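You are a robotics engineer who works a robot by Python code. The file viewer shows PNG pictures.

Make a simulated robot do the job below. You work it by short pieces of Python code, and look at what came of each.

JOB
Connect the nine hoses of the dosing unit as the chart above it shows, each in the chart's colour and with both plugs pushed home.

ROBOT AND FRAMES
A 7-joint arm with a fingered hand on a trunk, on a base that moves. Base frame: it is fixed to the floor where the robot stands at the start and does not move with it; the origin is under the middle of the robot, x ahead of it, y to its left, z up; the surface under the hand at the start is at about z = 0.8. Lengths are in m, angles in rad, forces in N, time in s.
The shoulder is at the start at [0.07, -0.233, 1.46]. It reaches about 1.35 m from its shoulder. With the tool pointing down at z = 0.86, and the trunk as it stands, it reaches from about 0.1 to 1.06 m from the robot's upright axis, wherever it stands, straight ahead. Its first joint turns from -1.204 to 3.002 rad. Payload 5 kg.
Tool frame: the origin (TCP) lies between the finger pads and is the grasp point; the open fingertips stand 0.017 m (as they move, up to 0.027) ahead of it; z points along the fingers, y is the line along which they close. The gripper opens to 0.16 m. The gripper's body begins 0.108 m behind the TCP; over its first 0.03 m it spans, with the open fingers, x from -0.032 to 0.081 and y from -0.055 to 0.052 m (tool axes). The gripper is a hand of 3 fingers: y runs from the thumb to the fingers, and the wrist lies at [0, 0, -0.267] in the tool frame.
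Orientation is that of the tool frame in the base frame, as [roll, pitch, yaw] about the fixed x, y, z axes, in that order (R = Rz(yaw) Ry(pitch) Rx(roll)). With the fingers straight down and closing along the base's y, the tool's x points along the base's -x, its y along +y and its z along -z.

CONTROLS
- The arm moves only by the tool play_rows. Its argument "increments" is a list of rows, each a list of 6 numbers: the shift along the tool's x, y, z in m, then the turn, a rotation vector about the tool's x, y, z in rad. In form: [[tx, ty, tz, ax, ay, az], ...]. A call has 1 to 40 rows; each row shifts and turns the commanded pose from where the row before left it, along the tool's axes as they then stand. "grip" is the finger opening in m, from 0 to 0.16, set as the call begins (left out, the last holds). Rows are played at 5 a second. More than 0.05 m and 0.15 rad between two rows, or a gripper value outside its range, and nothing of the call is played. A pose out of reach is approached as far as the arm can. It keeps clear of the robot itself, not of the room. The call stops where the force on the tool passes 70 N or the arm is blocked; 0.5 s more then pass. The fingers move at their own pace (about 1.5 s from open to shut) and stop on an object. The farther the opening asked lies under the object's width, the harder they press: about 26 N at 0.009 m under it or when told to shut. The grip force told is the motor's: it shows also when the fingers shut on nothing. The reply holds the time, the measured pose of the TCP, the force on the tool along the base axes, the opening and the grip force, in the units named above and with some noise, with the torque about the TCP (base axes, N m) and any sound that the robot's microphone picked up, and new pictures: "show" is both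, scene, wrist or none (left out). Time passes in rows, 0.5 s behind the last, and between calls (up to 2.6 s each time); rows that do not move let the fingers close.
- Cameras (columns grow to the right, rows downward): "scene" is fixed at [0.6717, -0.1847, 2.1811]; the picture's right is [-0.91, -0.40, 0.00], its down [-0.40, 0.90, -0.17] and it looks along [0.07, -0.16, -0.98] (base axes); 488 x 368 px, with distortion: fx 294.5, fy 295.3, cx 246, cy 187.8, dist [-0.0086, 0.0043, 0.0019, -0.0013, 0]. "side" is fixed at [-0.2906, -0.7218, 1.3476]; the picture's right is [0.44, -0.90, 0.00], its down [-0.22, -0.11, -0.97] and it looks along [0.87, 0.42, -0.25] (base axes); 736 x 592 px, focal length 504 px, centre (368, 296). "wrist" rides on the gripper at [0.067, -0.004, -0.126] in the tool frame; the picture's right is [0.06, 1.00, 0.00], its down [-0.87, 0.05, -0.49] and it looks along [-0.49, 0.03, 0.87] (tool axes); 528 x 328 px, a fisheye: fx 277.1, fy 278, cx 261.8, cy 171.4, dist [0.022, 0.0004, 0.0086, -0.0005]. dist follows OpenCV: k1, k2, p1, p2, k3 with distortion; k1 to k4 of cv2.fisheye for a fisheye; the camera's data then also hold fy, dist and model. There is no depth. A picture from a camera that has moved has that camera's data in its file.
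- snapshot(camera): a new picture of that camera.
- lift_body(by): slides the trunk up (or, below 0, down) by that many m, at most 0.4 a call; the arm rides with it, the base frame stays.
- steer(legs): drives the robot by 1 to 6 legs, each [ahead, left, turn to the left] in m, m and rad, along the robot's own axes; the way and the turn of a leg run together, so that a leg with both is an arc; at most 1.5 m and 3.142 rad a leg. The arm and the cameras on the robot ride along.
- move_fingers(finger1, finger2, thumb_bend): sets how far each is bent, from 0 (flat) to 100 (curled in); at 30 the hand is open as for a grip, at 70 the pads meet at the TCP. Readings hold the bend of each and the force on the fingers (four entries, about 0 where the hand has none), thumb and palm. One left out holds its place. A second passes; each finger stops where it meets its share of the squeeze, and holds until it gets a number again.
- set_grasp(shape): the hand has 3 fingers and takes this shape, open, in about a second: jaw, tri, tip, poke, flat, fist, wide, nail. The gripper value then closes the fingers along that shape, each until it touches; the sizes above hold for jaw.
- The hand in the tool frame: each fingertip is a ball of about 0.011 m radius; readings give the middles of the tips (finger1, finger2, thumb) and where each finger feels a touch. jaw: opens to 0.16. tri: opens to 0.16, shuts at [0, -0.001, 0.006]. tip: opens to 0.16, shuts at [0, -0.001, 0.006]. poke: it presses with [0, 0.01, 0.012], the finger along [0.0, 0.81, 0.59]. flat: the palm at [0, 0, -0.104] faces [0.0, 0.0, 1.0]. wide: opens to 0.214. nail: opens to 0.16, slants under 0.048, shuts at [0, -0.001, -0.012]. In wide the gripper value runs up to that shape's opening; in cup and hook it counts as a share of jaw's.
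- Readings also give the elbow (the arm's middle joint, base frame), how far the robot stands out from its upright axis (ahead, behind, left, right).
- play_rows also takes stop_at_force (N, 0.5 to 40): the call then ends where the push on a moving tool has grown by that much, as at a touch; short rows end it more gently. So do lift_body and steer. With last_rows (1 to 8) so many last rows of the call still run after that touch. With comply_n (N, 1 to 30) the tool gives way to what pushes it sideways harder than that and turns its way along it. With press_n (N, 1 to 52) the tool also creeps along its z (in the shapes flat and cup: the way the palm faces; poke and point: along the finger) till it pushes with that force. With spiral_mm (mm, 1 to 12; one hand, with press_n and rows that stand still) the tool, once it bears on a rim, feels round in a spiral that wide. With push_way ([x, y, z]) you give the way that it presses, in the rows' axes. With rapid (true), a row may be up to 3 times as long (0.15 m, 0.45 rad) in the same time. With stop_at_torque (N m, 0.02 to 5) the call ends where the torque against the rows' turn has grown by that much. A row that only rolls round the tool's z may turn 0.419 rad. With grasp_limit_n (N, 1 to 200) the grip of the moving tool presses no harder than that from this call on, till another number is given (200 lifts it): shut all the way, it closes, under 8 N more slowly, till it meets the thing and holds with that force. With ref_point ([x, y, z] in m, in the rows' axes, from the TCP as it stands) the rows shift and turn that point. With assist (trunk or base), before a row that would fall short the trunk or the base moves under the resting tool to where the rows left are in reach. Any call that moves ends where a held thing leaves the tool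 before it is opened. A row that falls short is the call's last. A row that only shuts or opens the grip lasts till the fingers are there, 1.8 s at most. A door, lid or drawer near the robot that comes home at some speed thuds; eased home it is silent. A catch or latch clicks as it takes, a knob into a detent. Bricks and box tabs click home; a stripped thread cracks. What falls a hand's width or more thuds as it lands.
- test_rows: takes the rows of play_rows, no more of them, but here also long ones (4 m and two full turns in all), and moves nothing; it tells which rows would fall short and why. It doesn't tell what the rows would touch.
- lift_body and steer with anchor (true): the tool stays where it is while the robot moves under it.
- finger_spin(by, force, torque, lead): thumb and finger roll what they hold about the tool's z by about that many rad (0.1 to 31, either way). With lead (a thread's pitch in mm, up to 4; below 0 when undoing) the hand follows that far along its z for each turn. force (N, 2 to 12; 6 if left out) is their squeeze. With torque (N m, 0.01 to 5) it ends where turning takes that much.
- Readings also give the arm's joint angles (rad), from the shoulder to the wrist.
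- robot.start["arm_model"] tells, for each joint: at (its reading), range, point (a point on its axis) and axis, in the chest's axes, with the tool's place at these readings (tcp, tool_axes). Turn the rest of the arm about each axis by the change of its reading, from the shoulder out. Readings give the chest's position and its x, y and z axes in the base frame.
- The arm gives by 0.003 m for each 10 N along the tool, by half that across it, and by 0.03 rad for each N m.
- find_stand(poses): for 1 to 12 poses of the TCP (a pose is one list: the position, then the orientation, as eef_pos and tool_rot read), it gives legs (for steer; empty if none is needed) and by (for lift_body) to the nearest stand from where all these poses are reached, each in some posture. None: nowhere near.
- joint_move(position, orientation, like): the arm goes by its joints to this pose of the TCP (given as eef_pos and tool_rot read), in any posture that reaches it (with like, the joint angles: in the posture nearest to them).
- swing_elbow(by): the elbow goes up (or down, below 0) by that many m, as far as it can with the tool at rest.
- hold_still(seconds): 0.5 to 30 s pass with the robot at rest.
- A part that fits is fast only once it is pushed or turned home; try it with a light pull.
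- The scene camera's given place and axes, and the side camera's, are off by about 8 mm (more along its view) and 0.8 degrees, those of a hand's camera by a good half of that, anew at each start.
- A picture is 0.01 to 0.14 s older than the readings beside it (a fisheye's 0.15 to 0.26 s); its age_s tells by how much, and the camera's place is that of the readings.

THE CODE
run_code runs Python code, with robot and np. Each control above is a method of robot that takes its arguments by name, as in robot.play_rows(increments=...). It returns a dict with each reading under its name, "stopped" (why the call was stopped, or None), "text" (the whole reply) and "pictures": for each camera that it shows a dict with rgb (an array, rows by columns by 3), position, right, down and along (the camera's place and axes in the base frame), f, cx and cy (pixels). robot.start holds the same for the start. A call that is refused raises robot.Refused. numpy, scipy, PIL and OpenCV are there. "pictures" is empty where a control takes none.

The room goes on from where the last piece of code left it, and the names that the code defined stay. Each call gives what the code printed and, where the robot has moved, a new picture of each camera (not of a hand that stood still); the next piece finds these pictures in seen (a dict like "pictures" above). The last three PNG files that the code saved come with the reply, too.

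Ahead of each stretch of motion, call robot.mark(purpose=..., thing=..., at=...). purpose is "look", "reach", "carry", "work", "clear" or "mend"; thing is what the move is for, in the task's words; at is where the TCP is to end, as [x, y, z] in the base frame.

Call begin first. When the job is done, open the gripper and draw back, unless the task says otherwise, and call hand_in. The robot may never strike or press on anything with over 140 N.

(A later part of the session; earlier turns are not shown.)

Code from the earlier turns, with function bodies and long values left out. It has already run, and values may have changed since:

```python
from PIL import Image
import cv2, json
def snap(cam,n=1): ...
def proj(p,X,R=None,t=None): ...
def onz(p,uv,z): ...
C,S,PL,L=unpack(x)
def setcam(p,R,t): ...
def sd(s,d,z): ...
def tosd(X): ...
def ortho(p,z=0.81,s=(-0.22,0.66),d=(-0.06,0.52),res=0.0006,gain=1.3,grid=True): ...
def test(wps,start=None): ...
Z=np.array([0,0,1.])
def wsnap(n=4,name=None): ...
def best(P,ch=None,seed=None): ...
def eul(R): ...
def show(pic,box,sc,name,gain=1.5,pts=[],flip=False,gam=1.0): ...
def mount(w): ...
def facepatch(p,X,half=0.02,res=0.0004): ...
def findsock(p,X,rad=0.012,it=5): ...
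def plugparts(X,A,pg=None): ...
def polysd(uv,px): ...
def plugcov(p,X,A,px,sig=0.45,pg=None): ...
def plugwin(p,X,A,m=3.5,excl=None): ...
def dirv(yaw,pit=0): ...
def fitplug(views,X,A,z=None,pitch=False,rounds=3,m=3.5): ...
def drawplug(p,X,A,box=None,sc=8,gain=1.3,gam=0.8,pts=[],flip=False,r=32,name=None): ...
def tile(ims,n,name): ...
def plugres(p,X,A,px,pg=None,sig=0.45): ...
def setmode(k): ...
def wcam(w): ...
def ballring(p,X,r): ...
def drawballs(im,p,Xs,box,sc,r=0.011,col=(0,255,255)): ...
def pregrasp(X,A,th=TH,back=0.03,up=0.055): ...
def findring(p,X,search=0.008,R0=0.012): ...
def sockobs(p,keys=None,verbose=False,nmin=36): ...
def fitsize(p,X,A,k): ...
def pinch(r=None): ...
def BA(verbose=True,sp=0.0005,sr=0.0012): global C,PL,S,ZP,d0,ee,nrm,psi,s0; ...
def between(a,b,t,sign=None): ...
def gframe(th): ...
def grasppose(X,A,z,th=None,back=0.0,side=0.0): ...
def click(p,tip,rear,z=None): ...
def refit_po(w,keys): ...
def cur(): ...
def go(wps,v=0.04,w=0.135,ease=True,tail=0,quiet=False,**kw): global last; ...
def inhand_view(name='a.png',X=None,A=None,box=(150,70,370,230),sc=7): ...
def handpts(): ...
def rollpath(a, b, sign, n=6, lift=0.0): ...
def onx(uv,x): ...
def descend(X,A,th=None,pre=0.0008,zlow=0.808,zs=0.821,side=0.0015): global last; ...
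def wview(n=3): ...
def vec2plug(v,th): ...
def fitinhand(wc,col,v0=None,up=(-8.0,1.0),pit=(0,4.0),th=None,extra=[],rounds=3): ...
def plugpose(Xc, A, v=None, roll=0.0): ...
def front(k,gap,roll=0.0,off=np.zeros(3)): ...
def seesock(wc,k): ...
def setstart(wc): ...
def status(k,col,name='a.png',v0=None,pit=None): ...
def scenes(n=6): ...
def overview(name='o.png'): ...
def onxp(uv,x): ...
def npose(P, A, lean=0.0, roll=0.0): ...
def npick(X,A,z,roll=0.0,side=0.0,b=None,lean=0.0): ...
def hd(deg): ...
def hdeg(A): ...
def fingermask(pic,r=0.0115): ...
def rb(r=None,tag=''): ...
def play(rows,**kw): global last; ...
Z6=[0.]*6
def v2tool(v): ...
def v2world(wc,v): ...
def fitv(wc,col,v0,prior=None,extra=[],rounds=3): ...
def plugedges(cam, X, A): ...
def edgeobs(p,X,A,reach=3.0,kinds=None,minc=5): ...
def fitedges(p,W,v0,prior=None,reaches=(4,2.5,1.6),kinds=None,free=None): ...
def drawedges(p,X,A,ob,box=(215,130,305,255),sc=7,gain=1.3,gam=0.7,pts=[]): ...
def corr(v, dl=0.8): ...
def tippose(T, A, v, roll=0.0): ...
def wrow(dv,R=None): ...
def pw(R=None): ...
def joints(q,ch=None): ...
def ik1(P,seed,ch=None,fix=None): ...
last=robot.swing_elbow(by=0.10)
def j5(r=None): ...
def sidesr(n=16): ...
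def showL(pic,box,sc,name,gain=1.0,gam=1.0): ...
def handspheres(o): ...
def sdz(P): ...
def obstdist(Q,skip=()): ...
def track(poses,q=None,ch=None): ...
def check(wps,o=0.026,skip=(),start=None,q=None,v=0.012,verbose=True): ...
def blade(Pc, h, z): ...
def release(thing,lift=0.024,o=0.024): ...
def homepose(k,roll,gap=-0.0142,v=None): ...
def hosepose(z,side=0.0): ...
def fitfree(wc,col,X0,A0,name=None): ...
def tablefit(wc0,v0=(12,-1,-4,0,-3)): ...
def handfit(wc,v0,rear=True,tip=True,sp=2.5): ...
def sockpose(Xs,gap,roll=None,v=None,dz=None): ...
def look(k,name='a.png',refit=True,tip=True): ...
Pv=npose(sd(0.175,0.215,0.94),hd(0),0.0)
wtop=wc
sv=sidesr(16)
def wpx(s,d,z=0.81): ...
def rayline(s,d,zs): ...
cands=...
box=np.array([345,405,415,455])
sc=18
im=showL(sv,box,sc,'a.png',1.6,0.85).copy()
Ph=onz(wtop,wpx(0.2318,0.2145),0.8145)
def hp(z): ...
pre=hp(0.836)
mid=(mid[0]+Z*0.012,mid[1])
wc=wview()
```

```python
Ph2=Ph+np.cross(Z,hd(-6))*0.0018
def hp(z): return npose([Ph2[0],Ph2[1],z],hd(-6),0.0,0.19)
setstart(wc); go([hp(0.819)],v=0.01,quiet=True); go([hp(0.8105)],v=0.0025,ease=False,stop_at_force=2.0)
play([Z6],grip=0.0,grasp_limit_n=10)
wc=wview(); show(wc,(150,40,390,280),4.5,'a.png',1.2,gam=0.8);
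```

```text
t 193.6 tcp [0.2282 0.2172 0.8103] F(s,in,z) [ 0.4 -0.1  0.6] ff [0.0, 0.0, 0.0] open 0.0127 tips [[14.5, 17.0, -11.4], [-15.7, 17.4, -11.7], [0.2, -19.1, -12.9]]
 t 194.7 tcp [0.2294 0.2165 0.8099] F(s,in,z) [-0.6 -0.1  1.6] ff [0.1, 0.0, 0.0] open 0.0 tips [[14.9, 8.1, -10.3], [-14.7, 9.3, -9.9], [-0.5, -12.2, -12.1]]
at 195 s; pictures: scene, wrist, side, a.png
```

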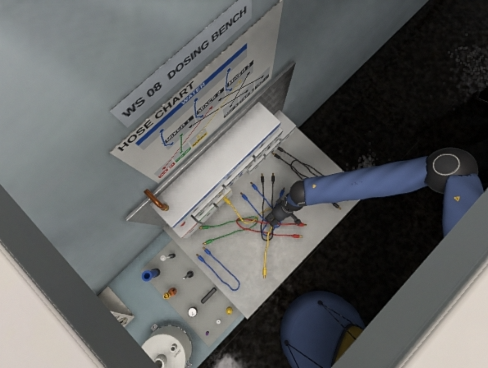

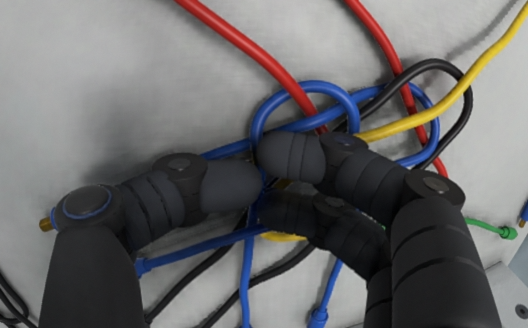

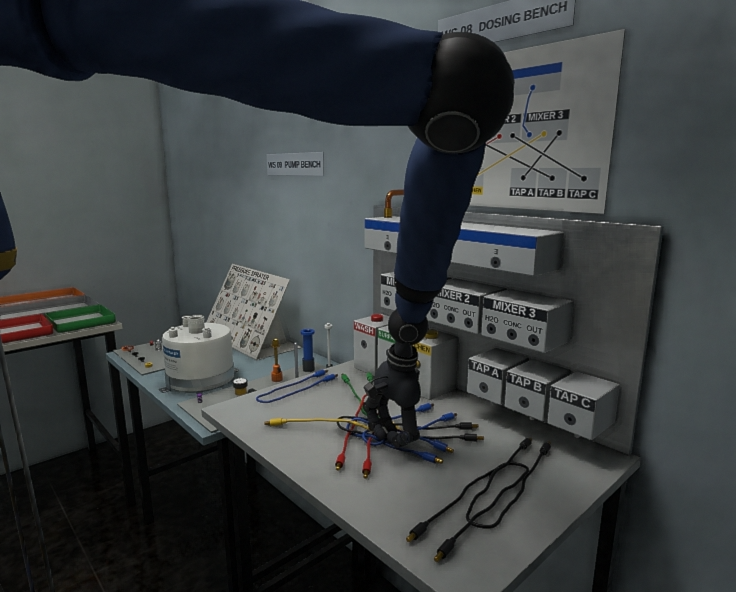

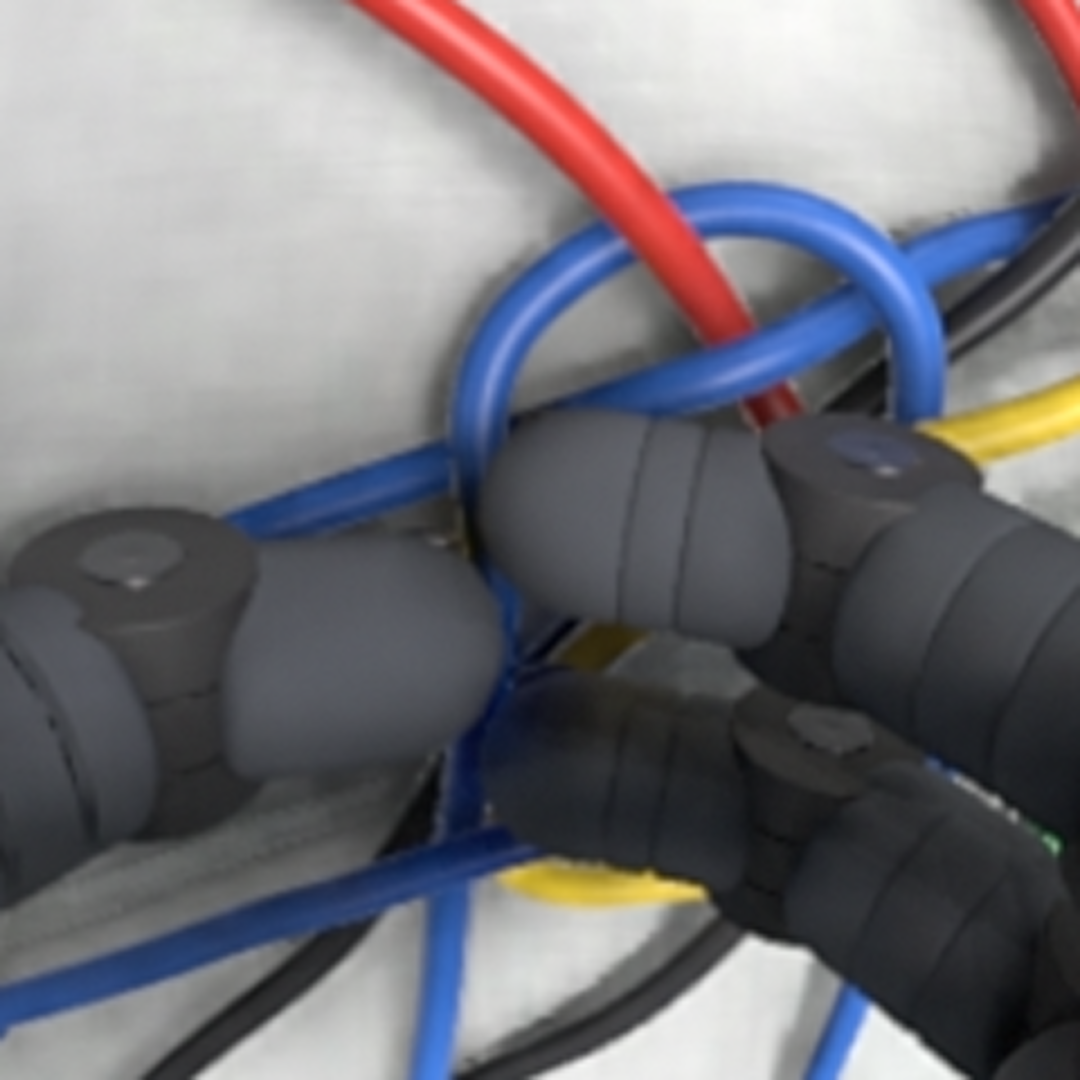

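```python
robot.mark(purpose='work',thing='blue hose drawn out of the tangle',at=[float(v) for v in sd(0.43,0.38,0.82)])
setstart(wc); go([npose(sd(0.234,0.221,0.8175),hd(-9),0,0.15),npose(sd(0.262,0.244,0.819),hd(-22),0,0.06),npose(sd(0.30,0.274,0.819),hd(-35),0,0.0)],v=0.012,tail=3)
wc=wview(); show(wc,(0,0,528,328),2.5,'a.png',1.2,gam=0.8); sv=sidesr(8); showL(sv,(320,370,490,490),7,'b.png',1.5,0.85);
```

```text
t 198.2 tcp [0.3017 0.2745 0.8183] F(s,in,z) [-1.1  0.9  0.2] ff [0.0, 0.1, 0.2] open 0.0 tips [[15.3, 7.3, -10.9], [-14.9, 8.7, -10.4], [0.3, -11.0, -13.6]]
at 198 s; pictures: scene, wrist, side, a.png, b.png
```

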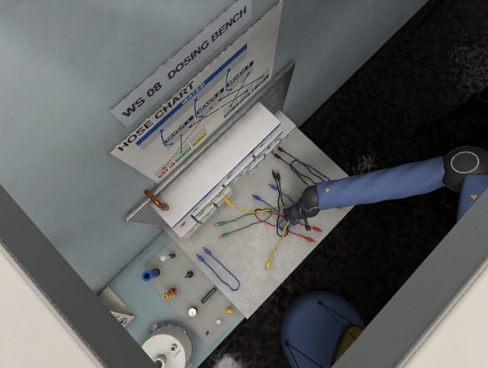

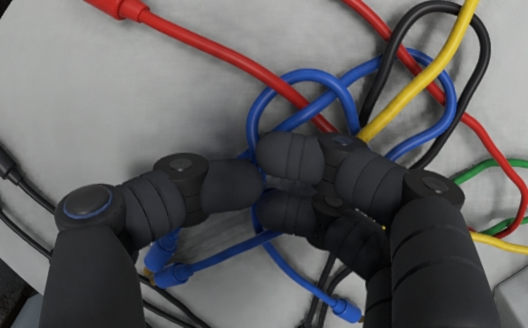

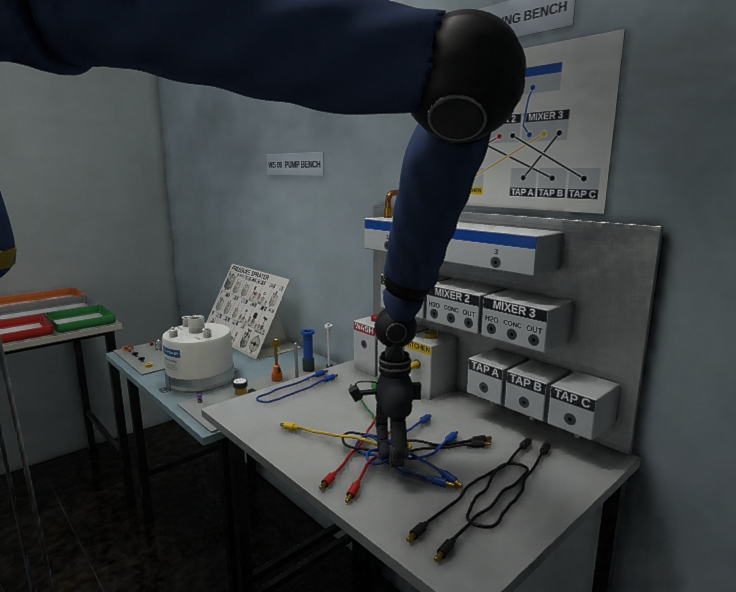

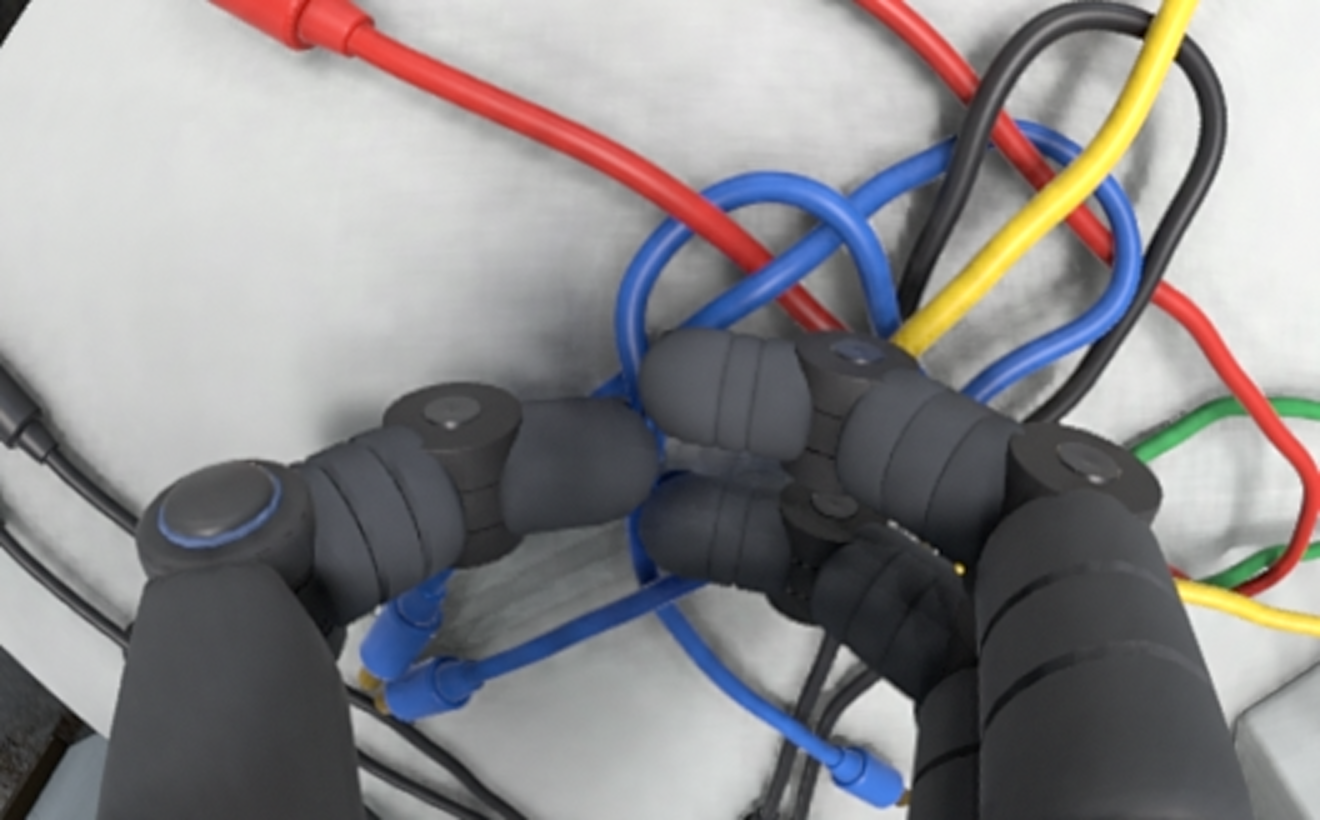

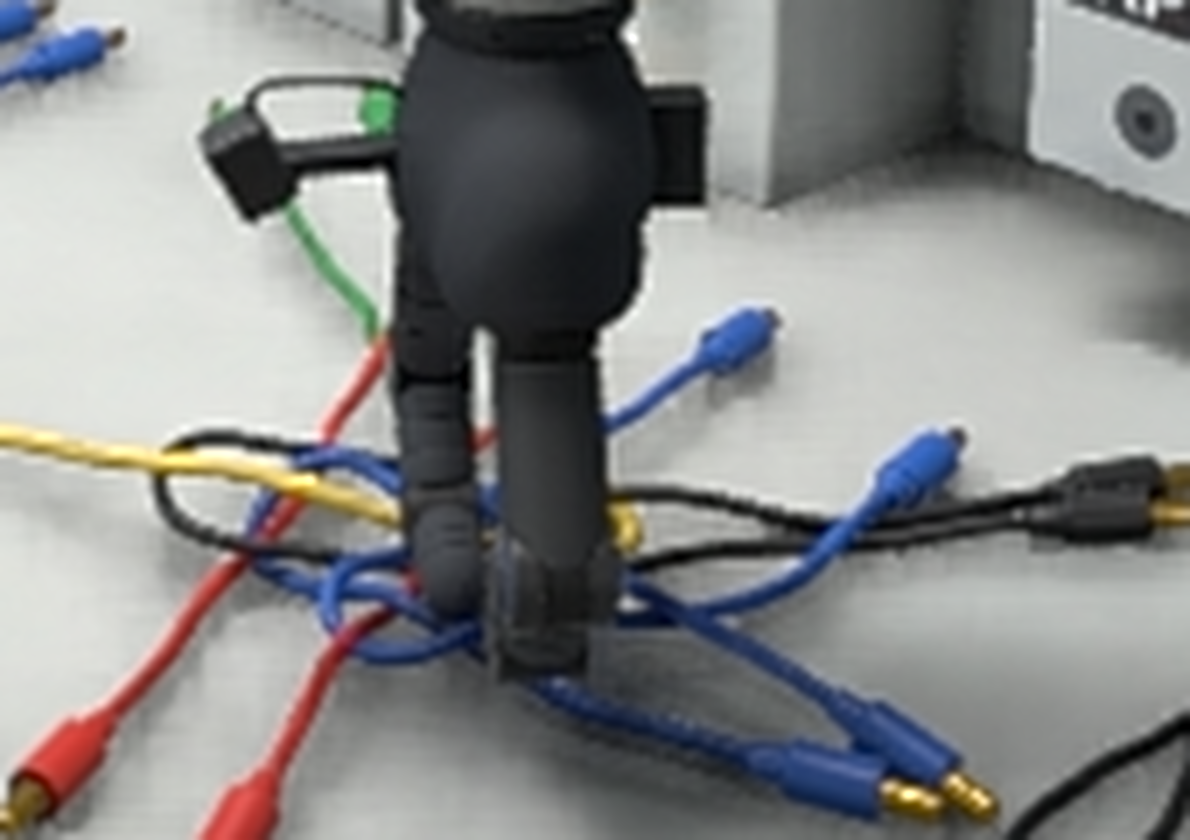

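```python
scv=setcam(snap('scene',16),*C['scene'])
Image.fromarray(ortho(scv,z=0.81,s=(-0.15,0.56),d=(-0.02,0.45),res=0.00055)).save('a.png')
Image.fromarray(ortho(wc,z=0.812,s=(0.0,0.5),d=(0.02,0.38),res=0.0004)).save('c.png')
```

```text
at 198 s; pictures: a.png, c.png
```

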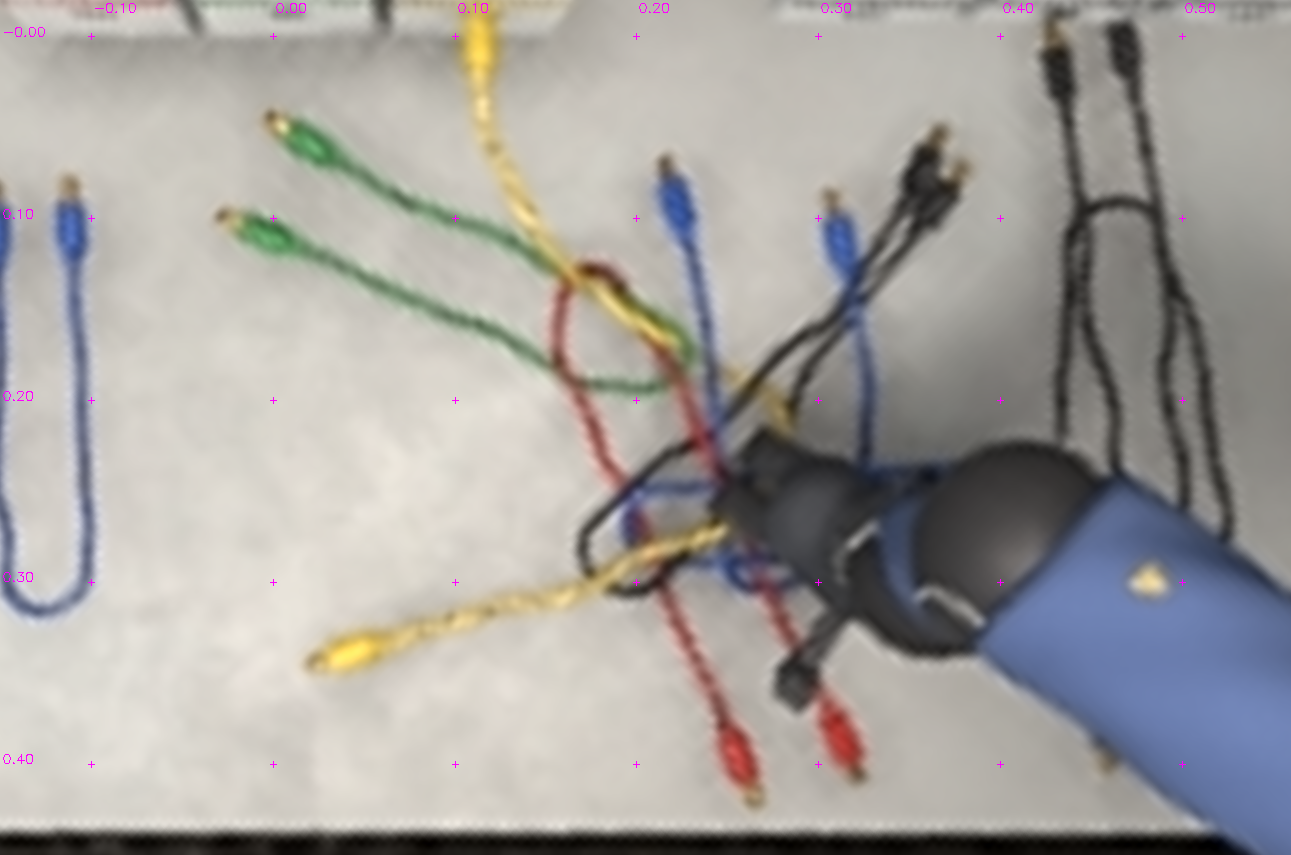

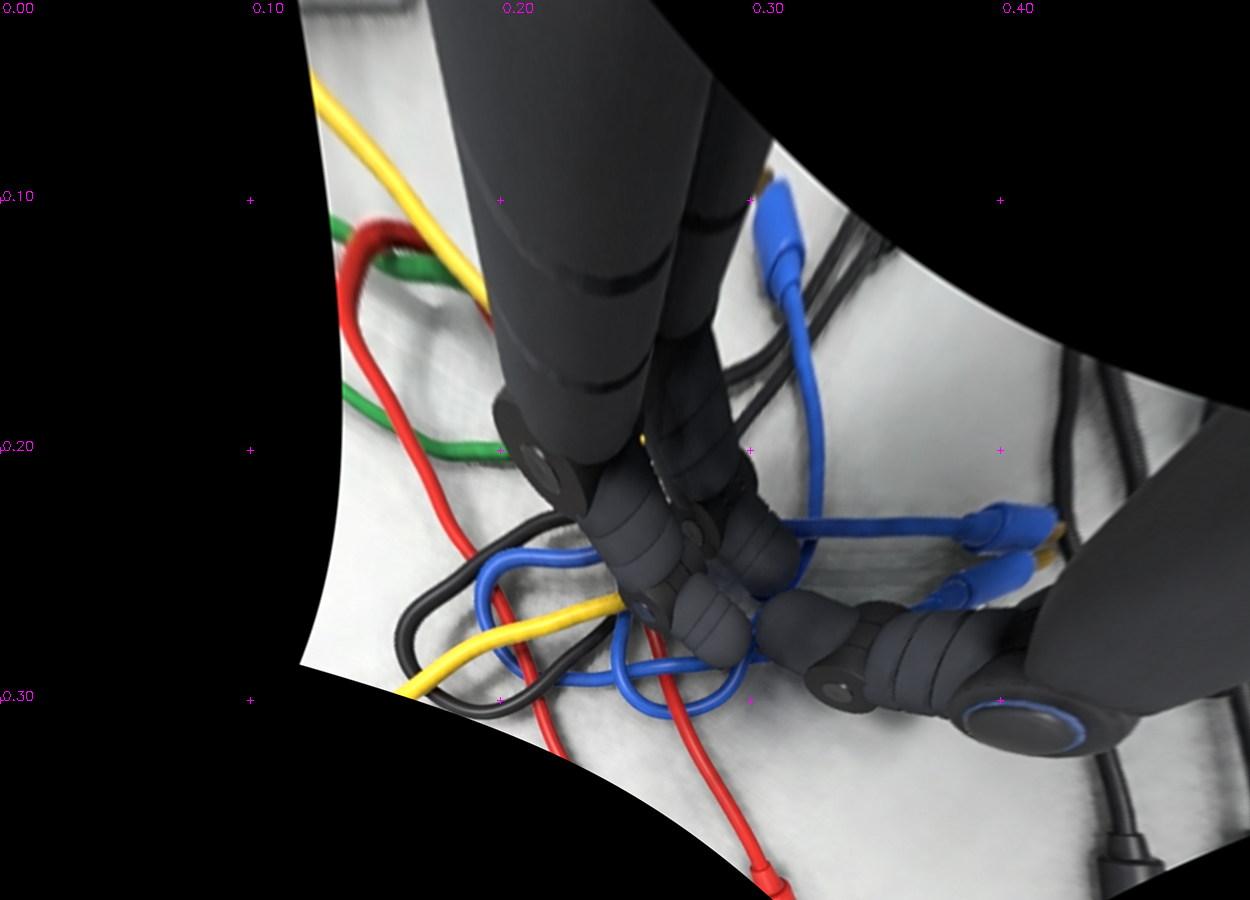

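```python
setstart(wc); go([npose(sd(0.312,0.295,0.828),hd(-50),0,0.0),npose(sd(0.327,0.322,0.832),hd(-65),0,0.0)],v=0.005,ease=False,tail=3,stop_at_force=4)
wc=wview(); show(wc,(0,0,528,328),2.5,'a.png',1.2,gam=0.8); sv=sidesr(8); showL(sv,(280,350,490,510),6,'b.png',1.5,0.85);
```

```text
t 201.3 tcp [0.3256 0.3225 0.8306] F(s,in,z) [-0.7  0.9 -1.1] ff [0.1, 0.0, 0.1] open 0.0 tips [[14.6, 6.6, -10.1], [-14.9, 8.7, -10.4], [0.3, -11.0, -13.6]]
at 203 s; pictures: scene, wrist, side, a.png, b.png
```

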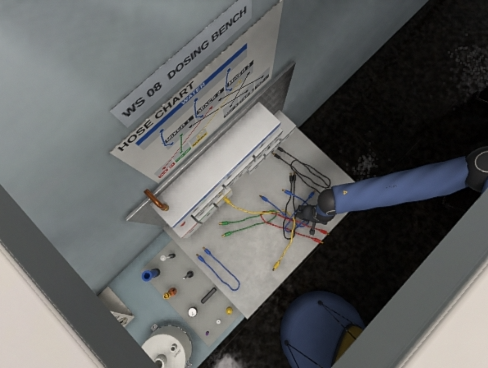

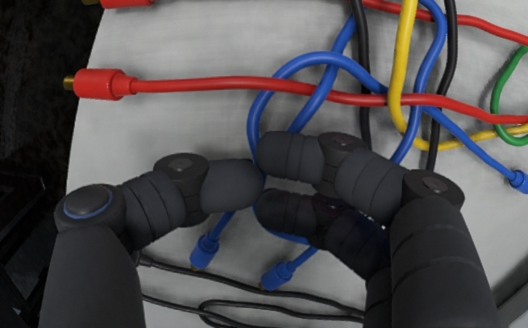

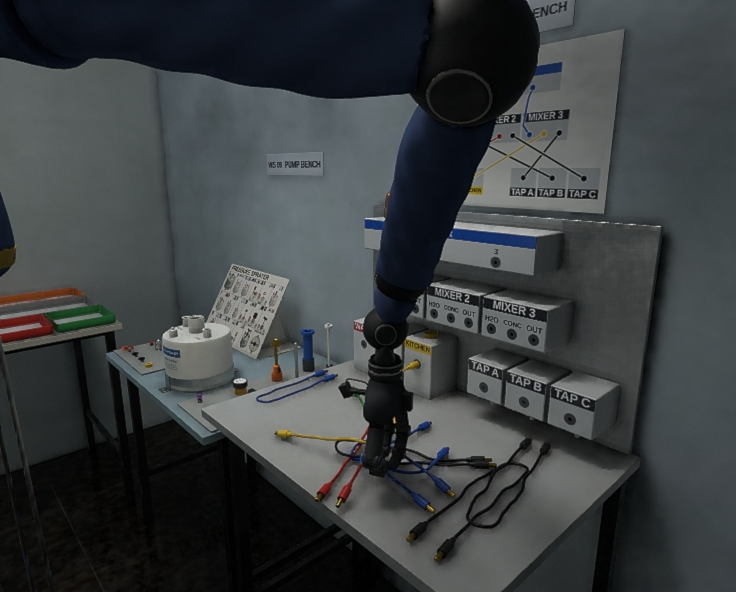

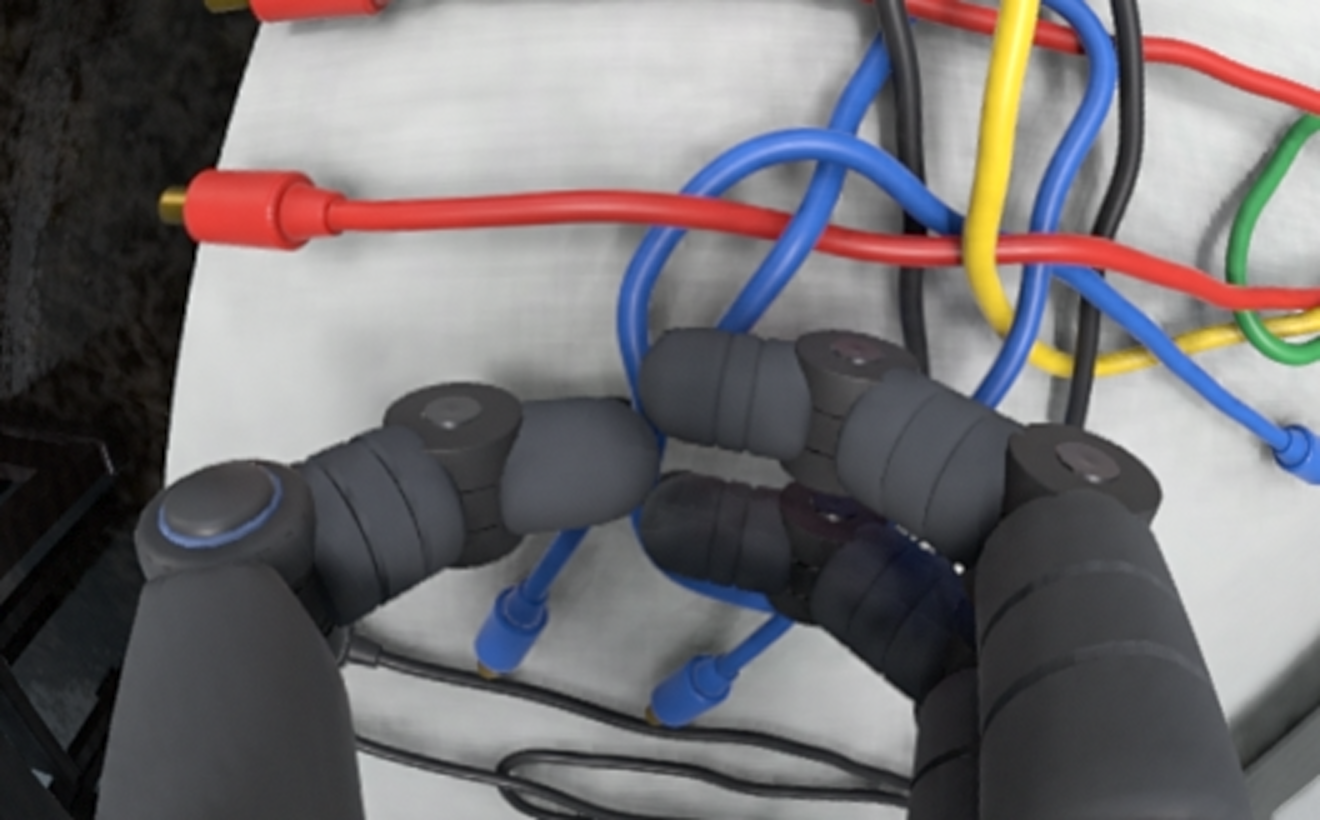

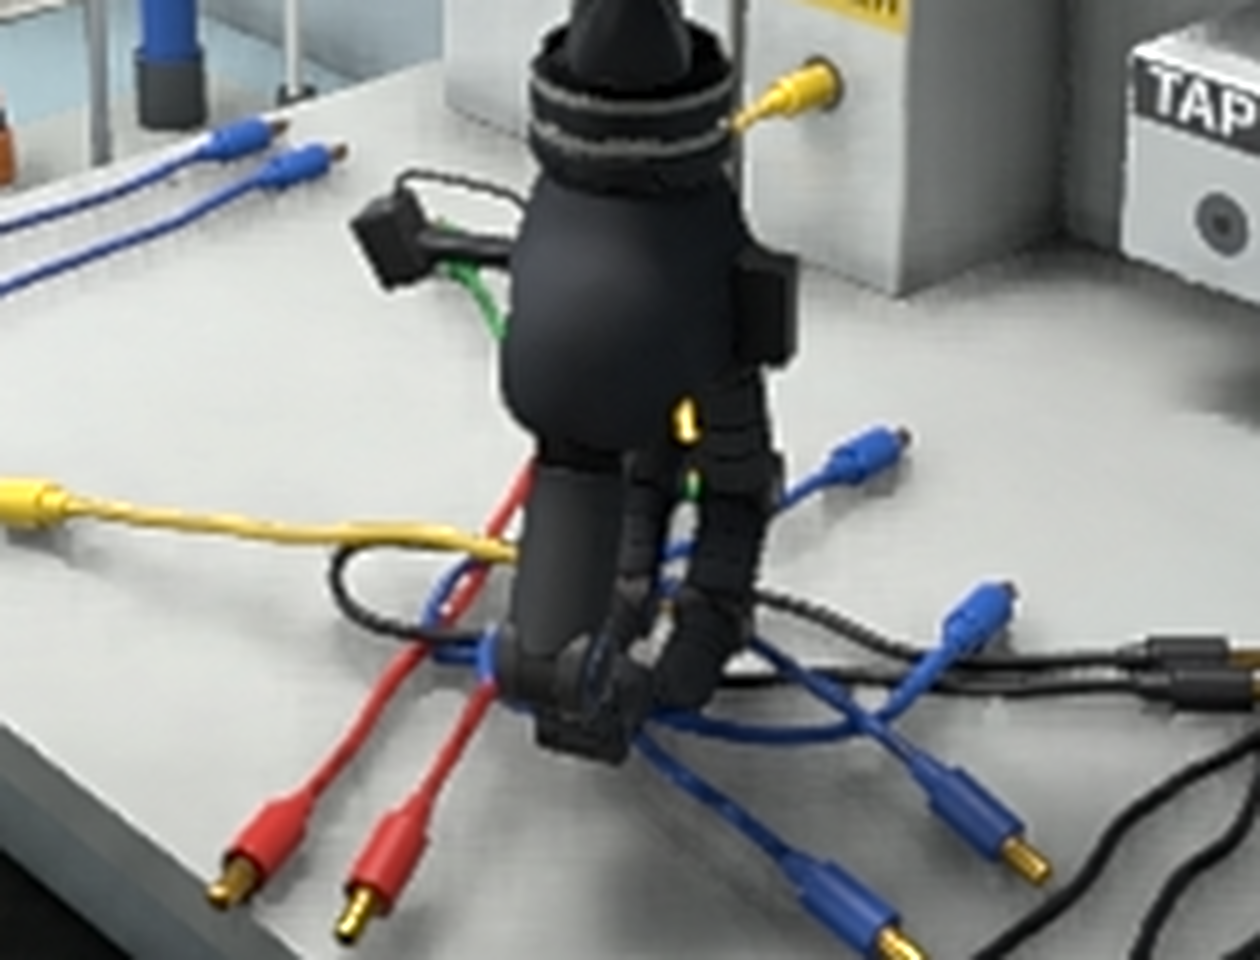

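```python
def views(box=(280,350,520,530),sc=5.5):
    wc=wview(); show(wc,(0,0,528,328),2.5,'a.png',1.2,gam=0.8); sv=sidesr(6); showL(sv,box,sc,'b.png',1.5,0.85)
    scv=setcam(snap('scene',8),*C['scene']); Image.fromarray(ortho(scv,z=0.81,s=(-0.2,0.62),d=(-0.02,0.48),res=0.00065)).save('c.png'); return wc
setstart(wc); go([npose(sd(0.36,0.343,0.832),hd(-78),0,0.0),npose(sd(0.397,0.364,0.832),hd(-88),0,0.0)],v=0.005,ease=False,tail=3,stop_at_force=4)
wc=views()
```

```text
t 206.9 tcp [0.3963 0.3649 0.8324] F(s,in,z) [-1.9  1.9 -0.9] ff [0.0, 0.0, 0.2] open 0.0 tips [[14.6, 6.6, -10.1], [-14.9, 8.7, -10.4], [0.1, -11.0, -13.0]]
at 207 s; pictures: scene, wrist, side, a.png, b.png, c.png
```

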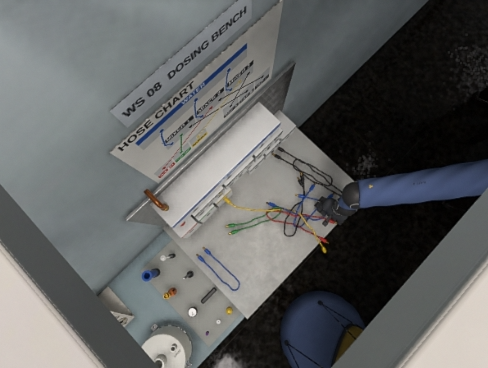

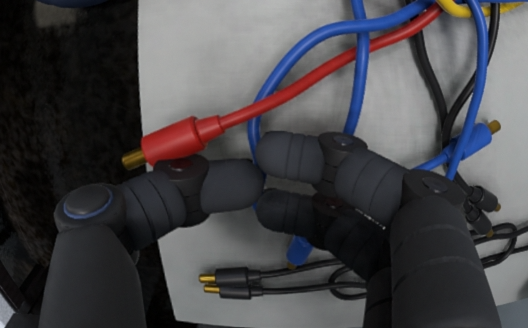

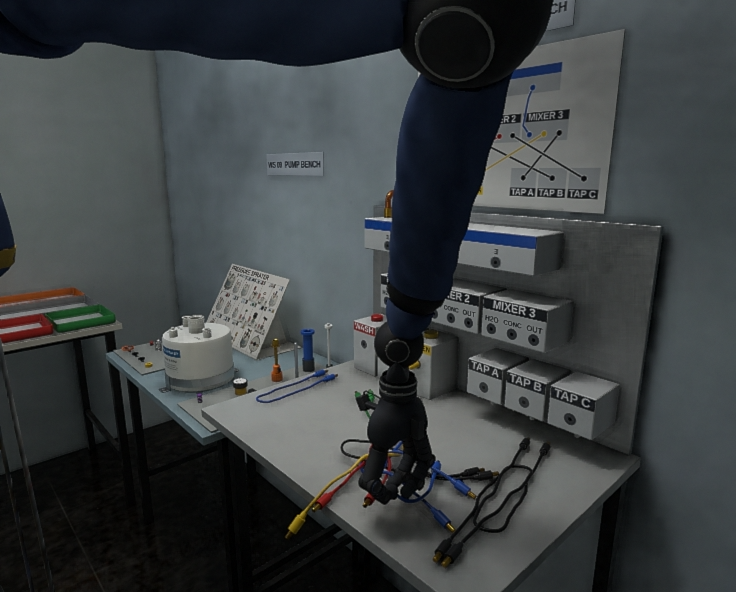

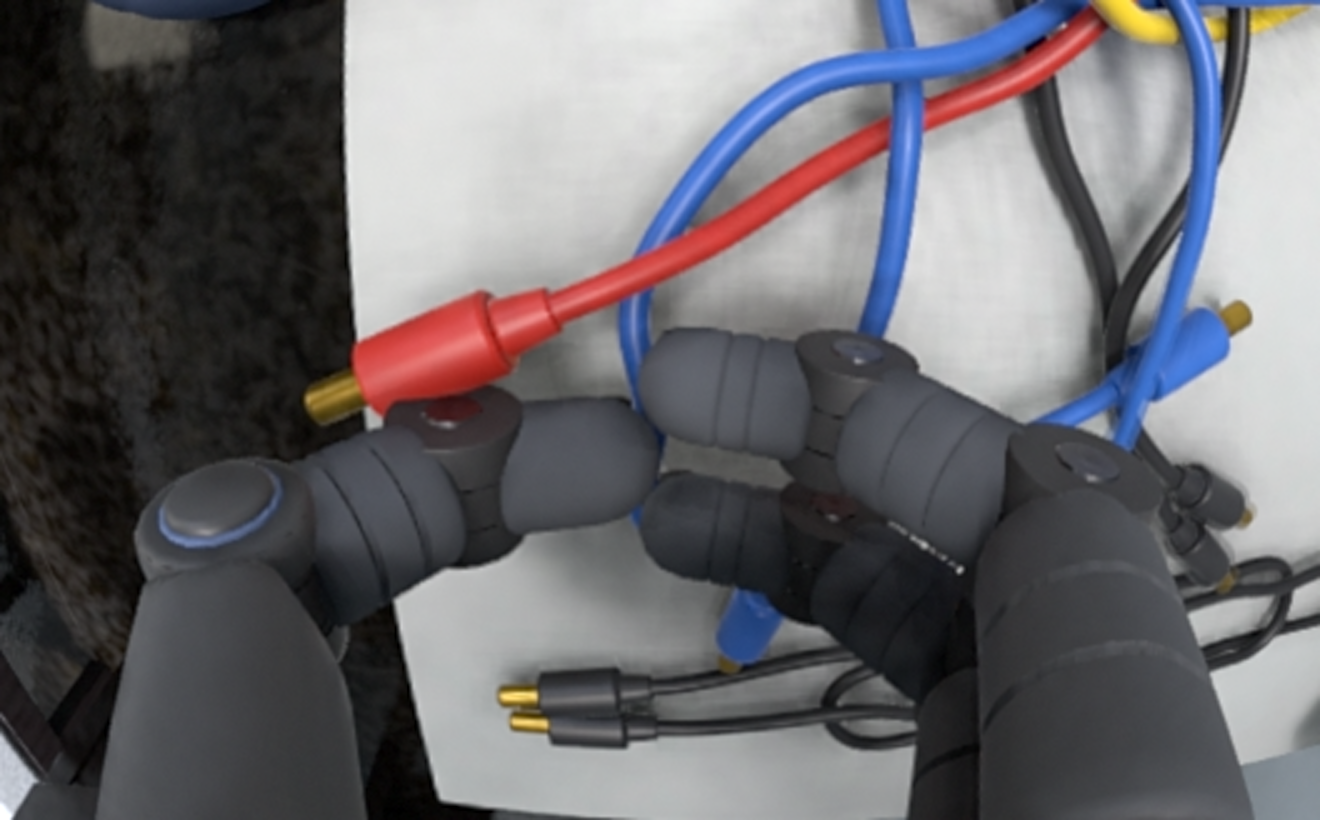

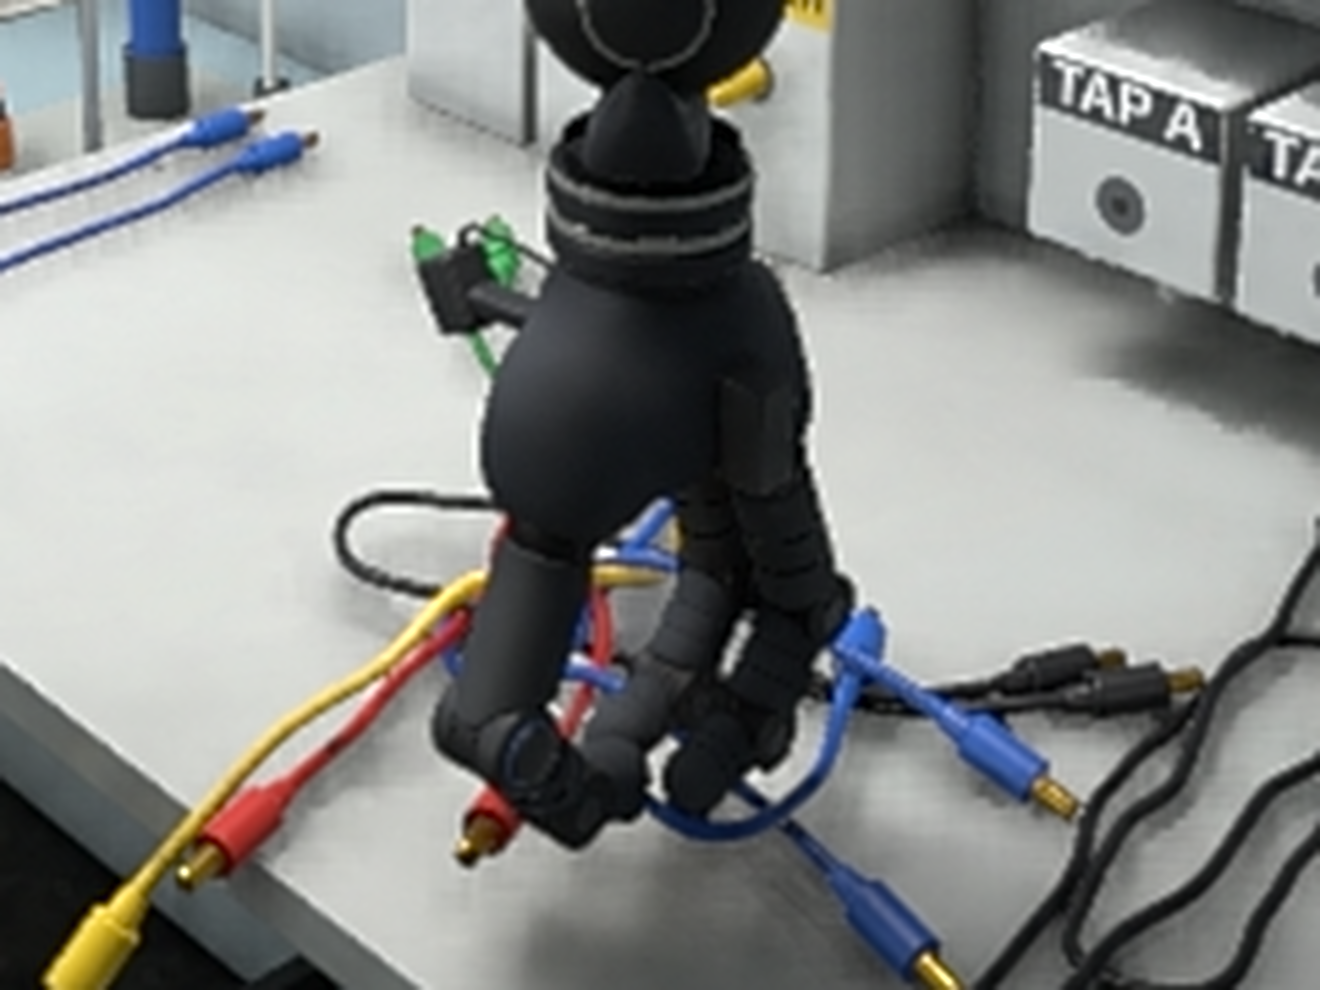

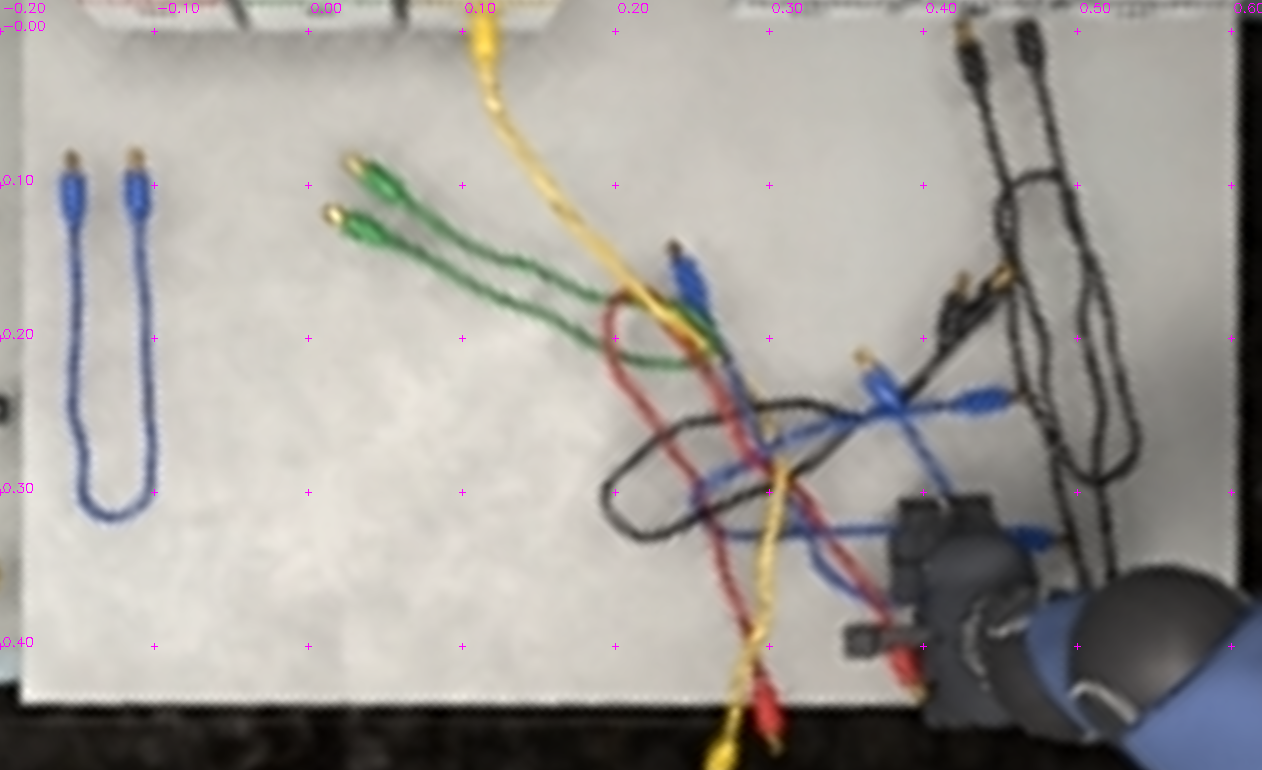

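```python
print(last['joint angles'])
wps=[npose(sd(0.389,0.368,0.834),hd(-112),0,0.0),npose(sd(0.38,0.372,0.834),hd(-138),0,0.0)]
check(wps,o=0); test(wps)
setstart(wc); go(wps,v=0.01,w=0.11,tail=3)
wc=views()
```

```text
[1.077, 1.447, -1.864, 1.873, -0.824, -0.271, 2.243]
9 steps; {} q end [ 1.05  1.44 -1.83  1.9  -0.84 -0.3   3.14] min margin j7 -0.14 j5 [0.4   0.354 1.191]
every row is in reach
fingertips at the last pose, as now bent (base frame): [[0.398, -0.422, 0.845], [0.37, -0.434, 0.846], [0.377, -0.41, 0.846]]
 t 215.2 tcp [0.3782 0.3722 0.834 ] F(s,in,z) [-0.6  0.6 -0.4] ff [0.0, 0.0, 0.5] open 0.0 tips [[15.6, 6.1, -11.3], [-14.9, 8.7, -10.4], [0.1, -10.0, -11.5]]
  > touch: [-, -, [0.0061, -0.0407, -0.0103]]
at 215 s; pictures: scene, wrist, side, a.png, b.png, c.png
```

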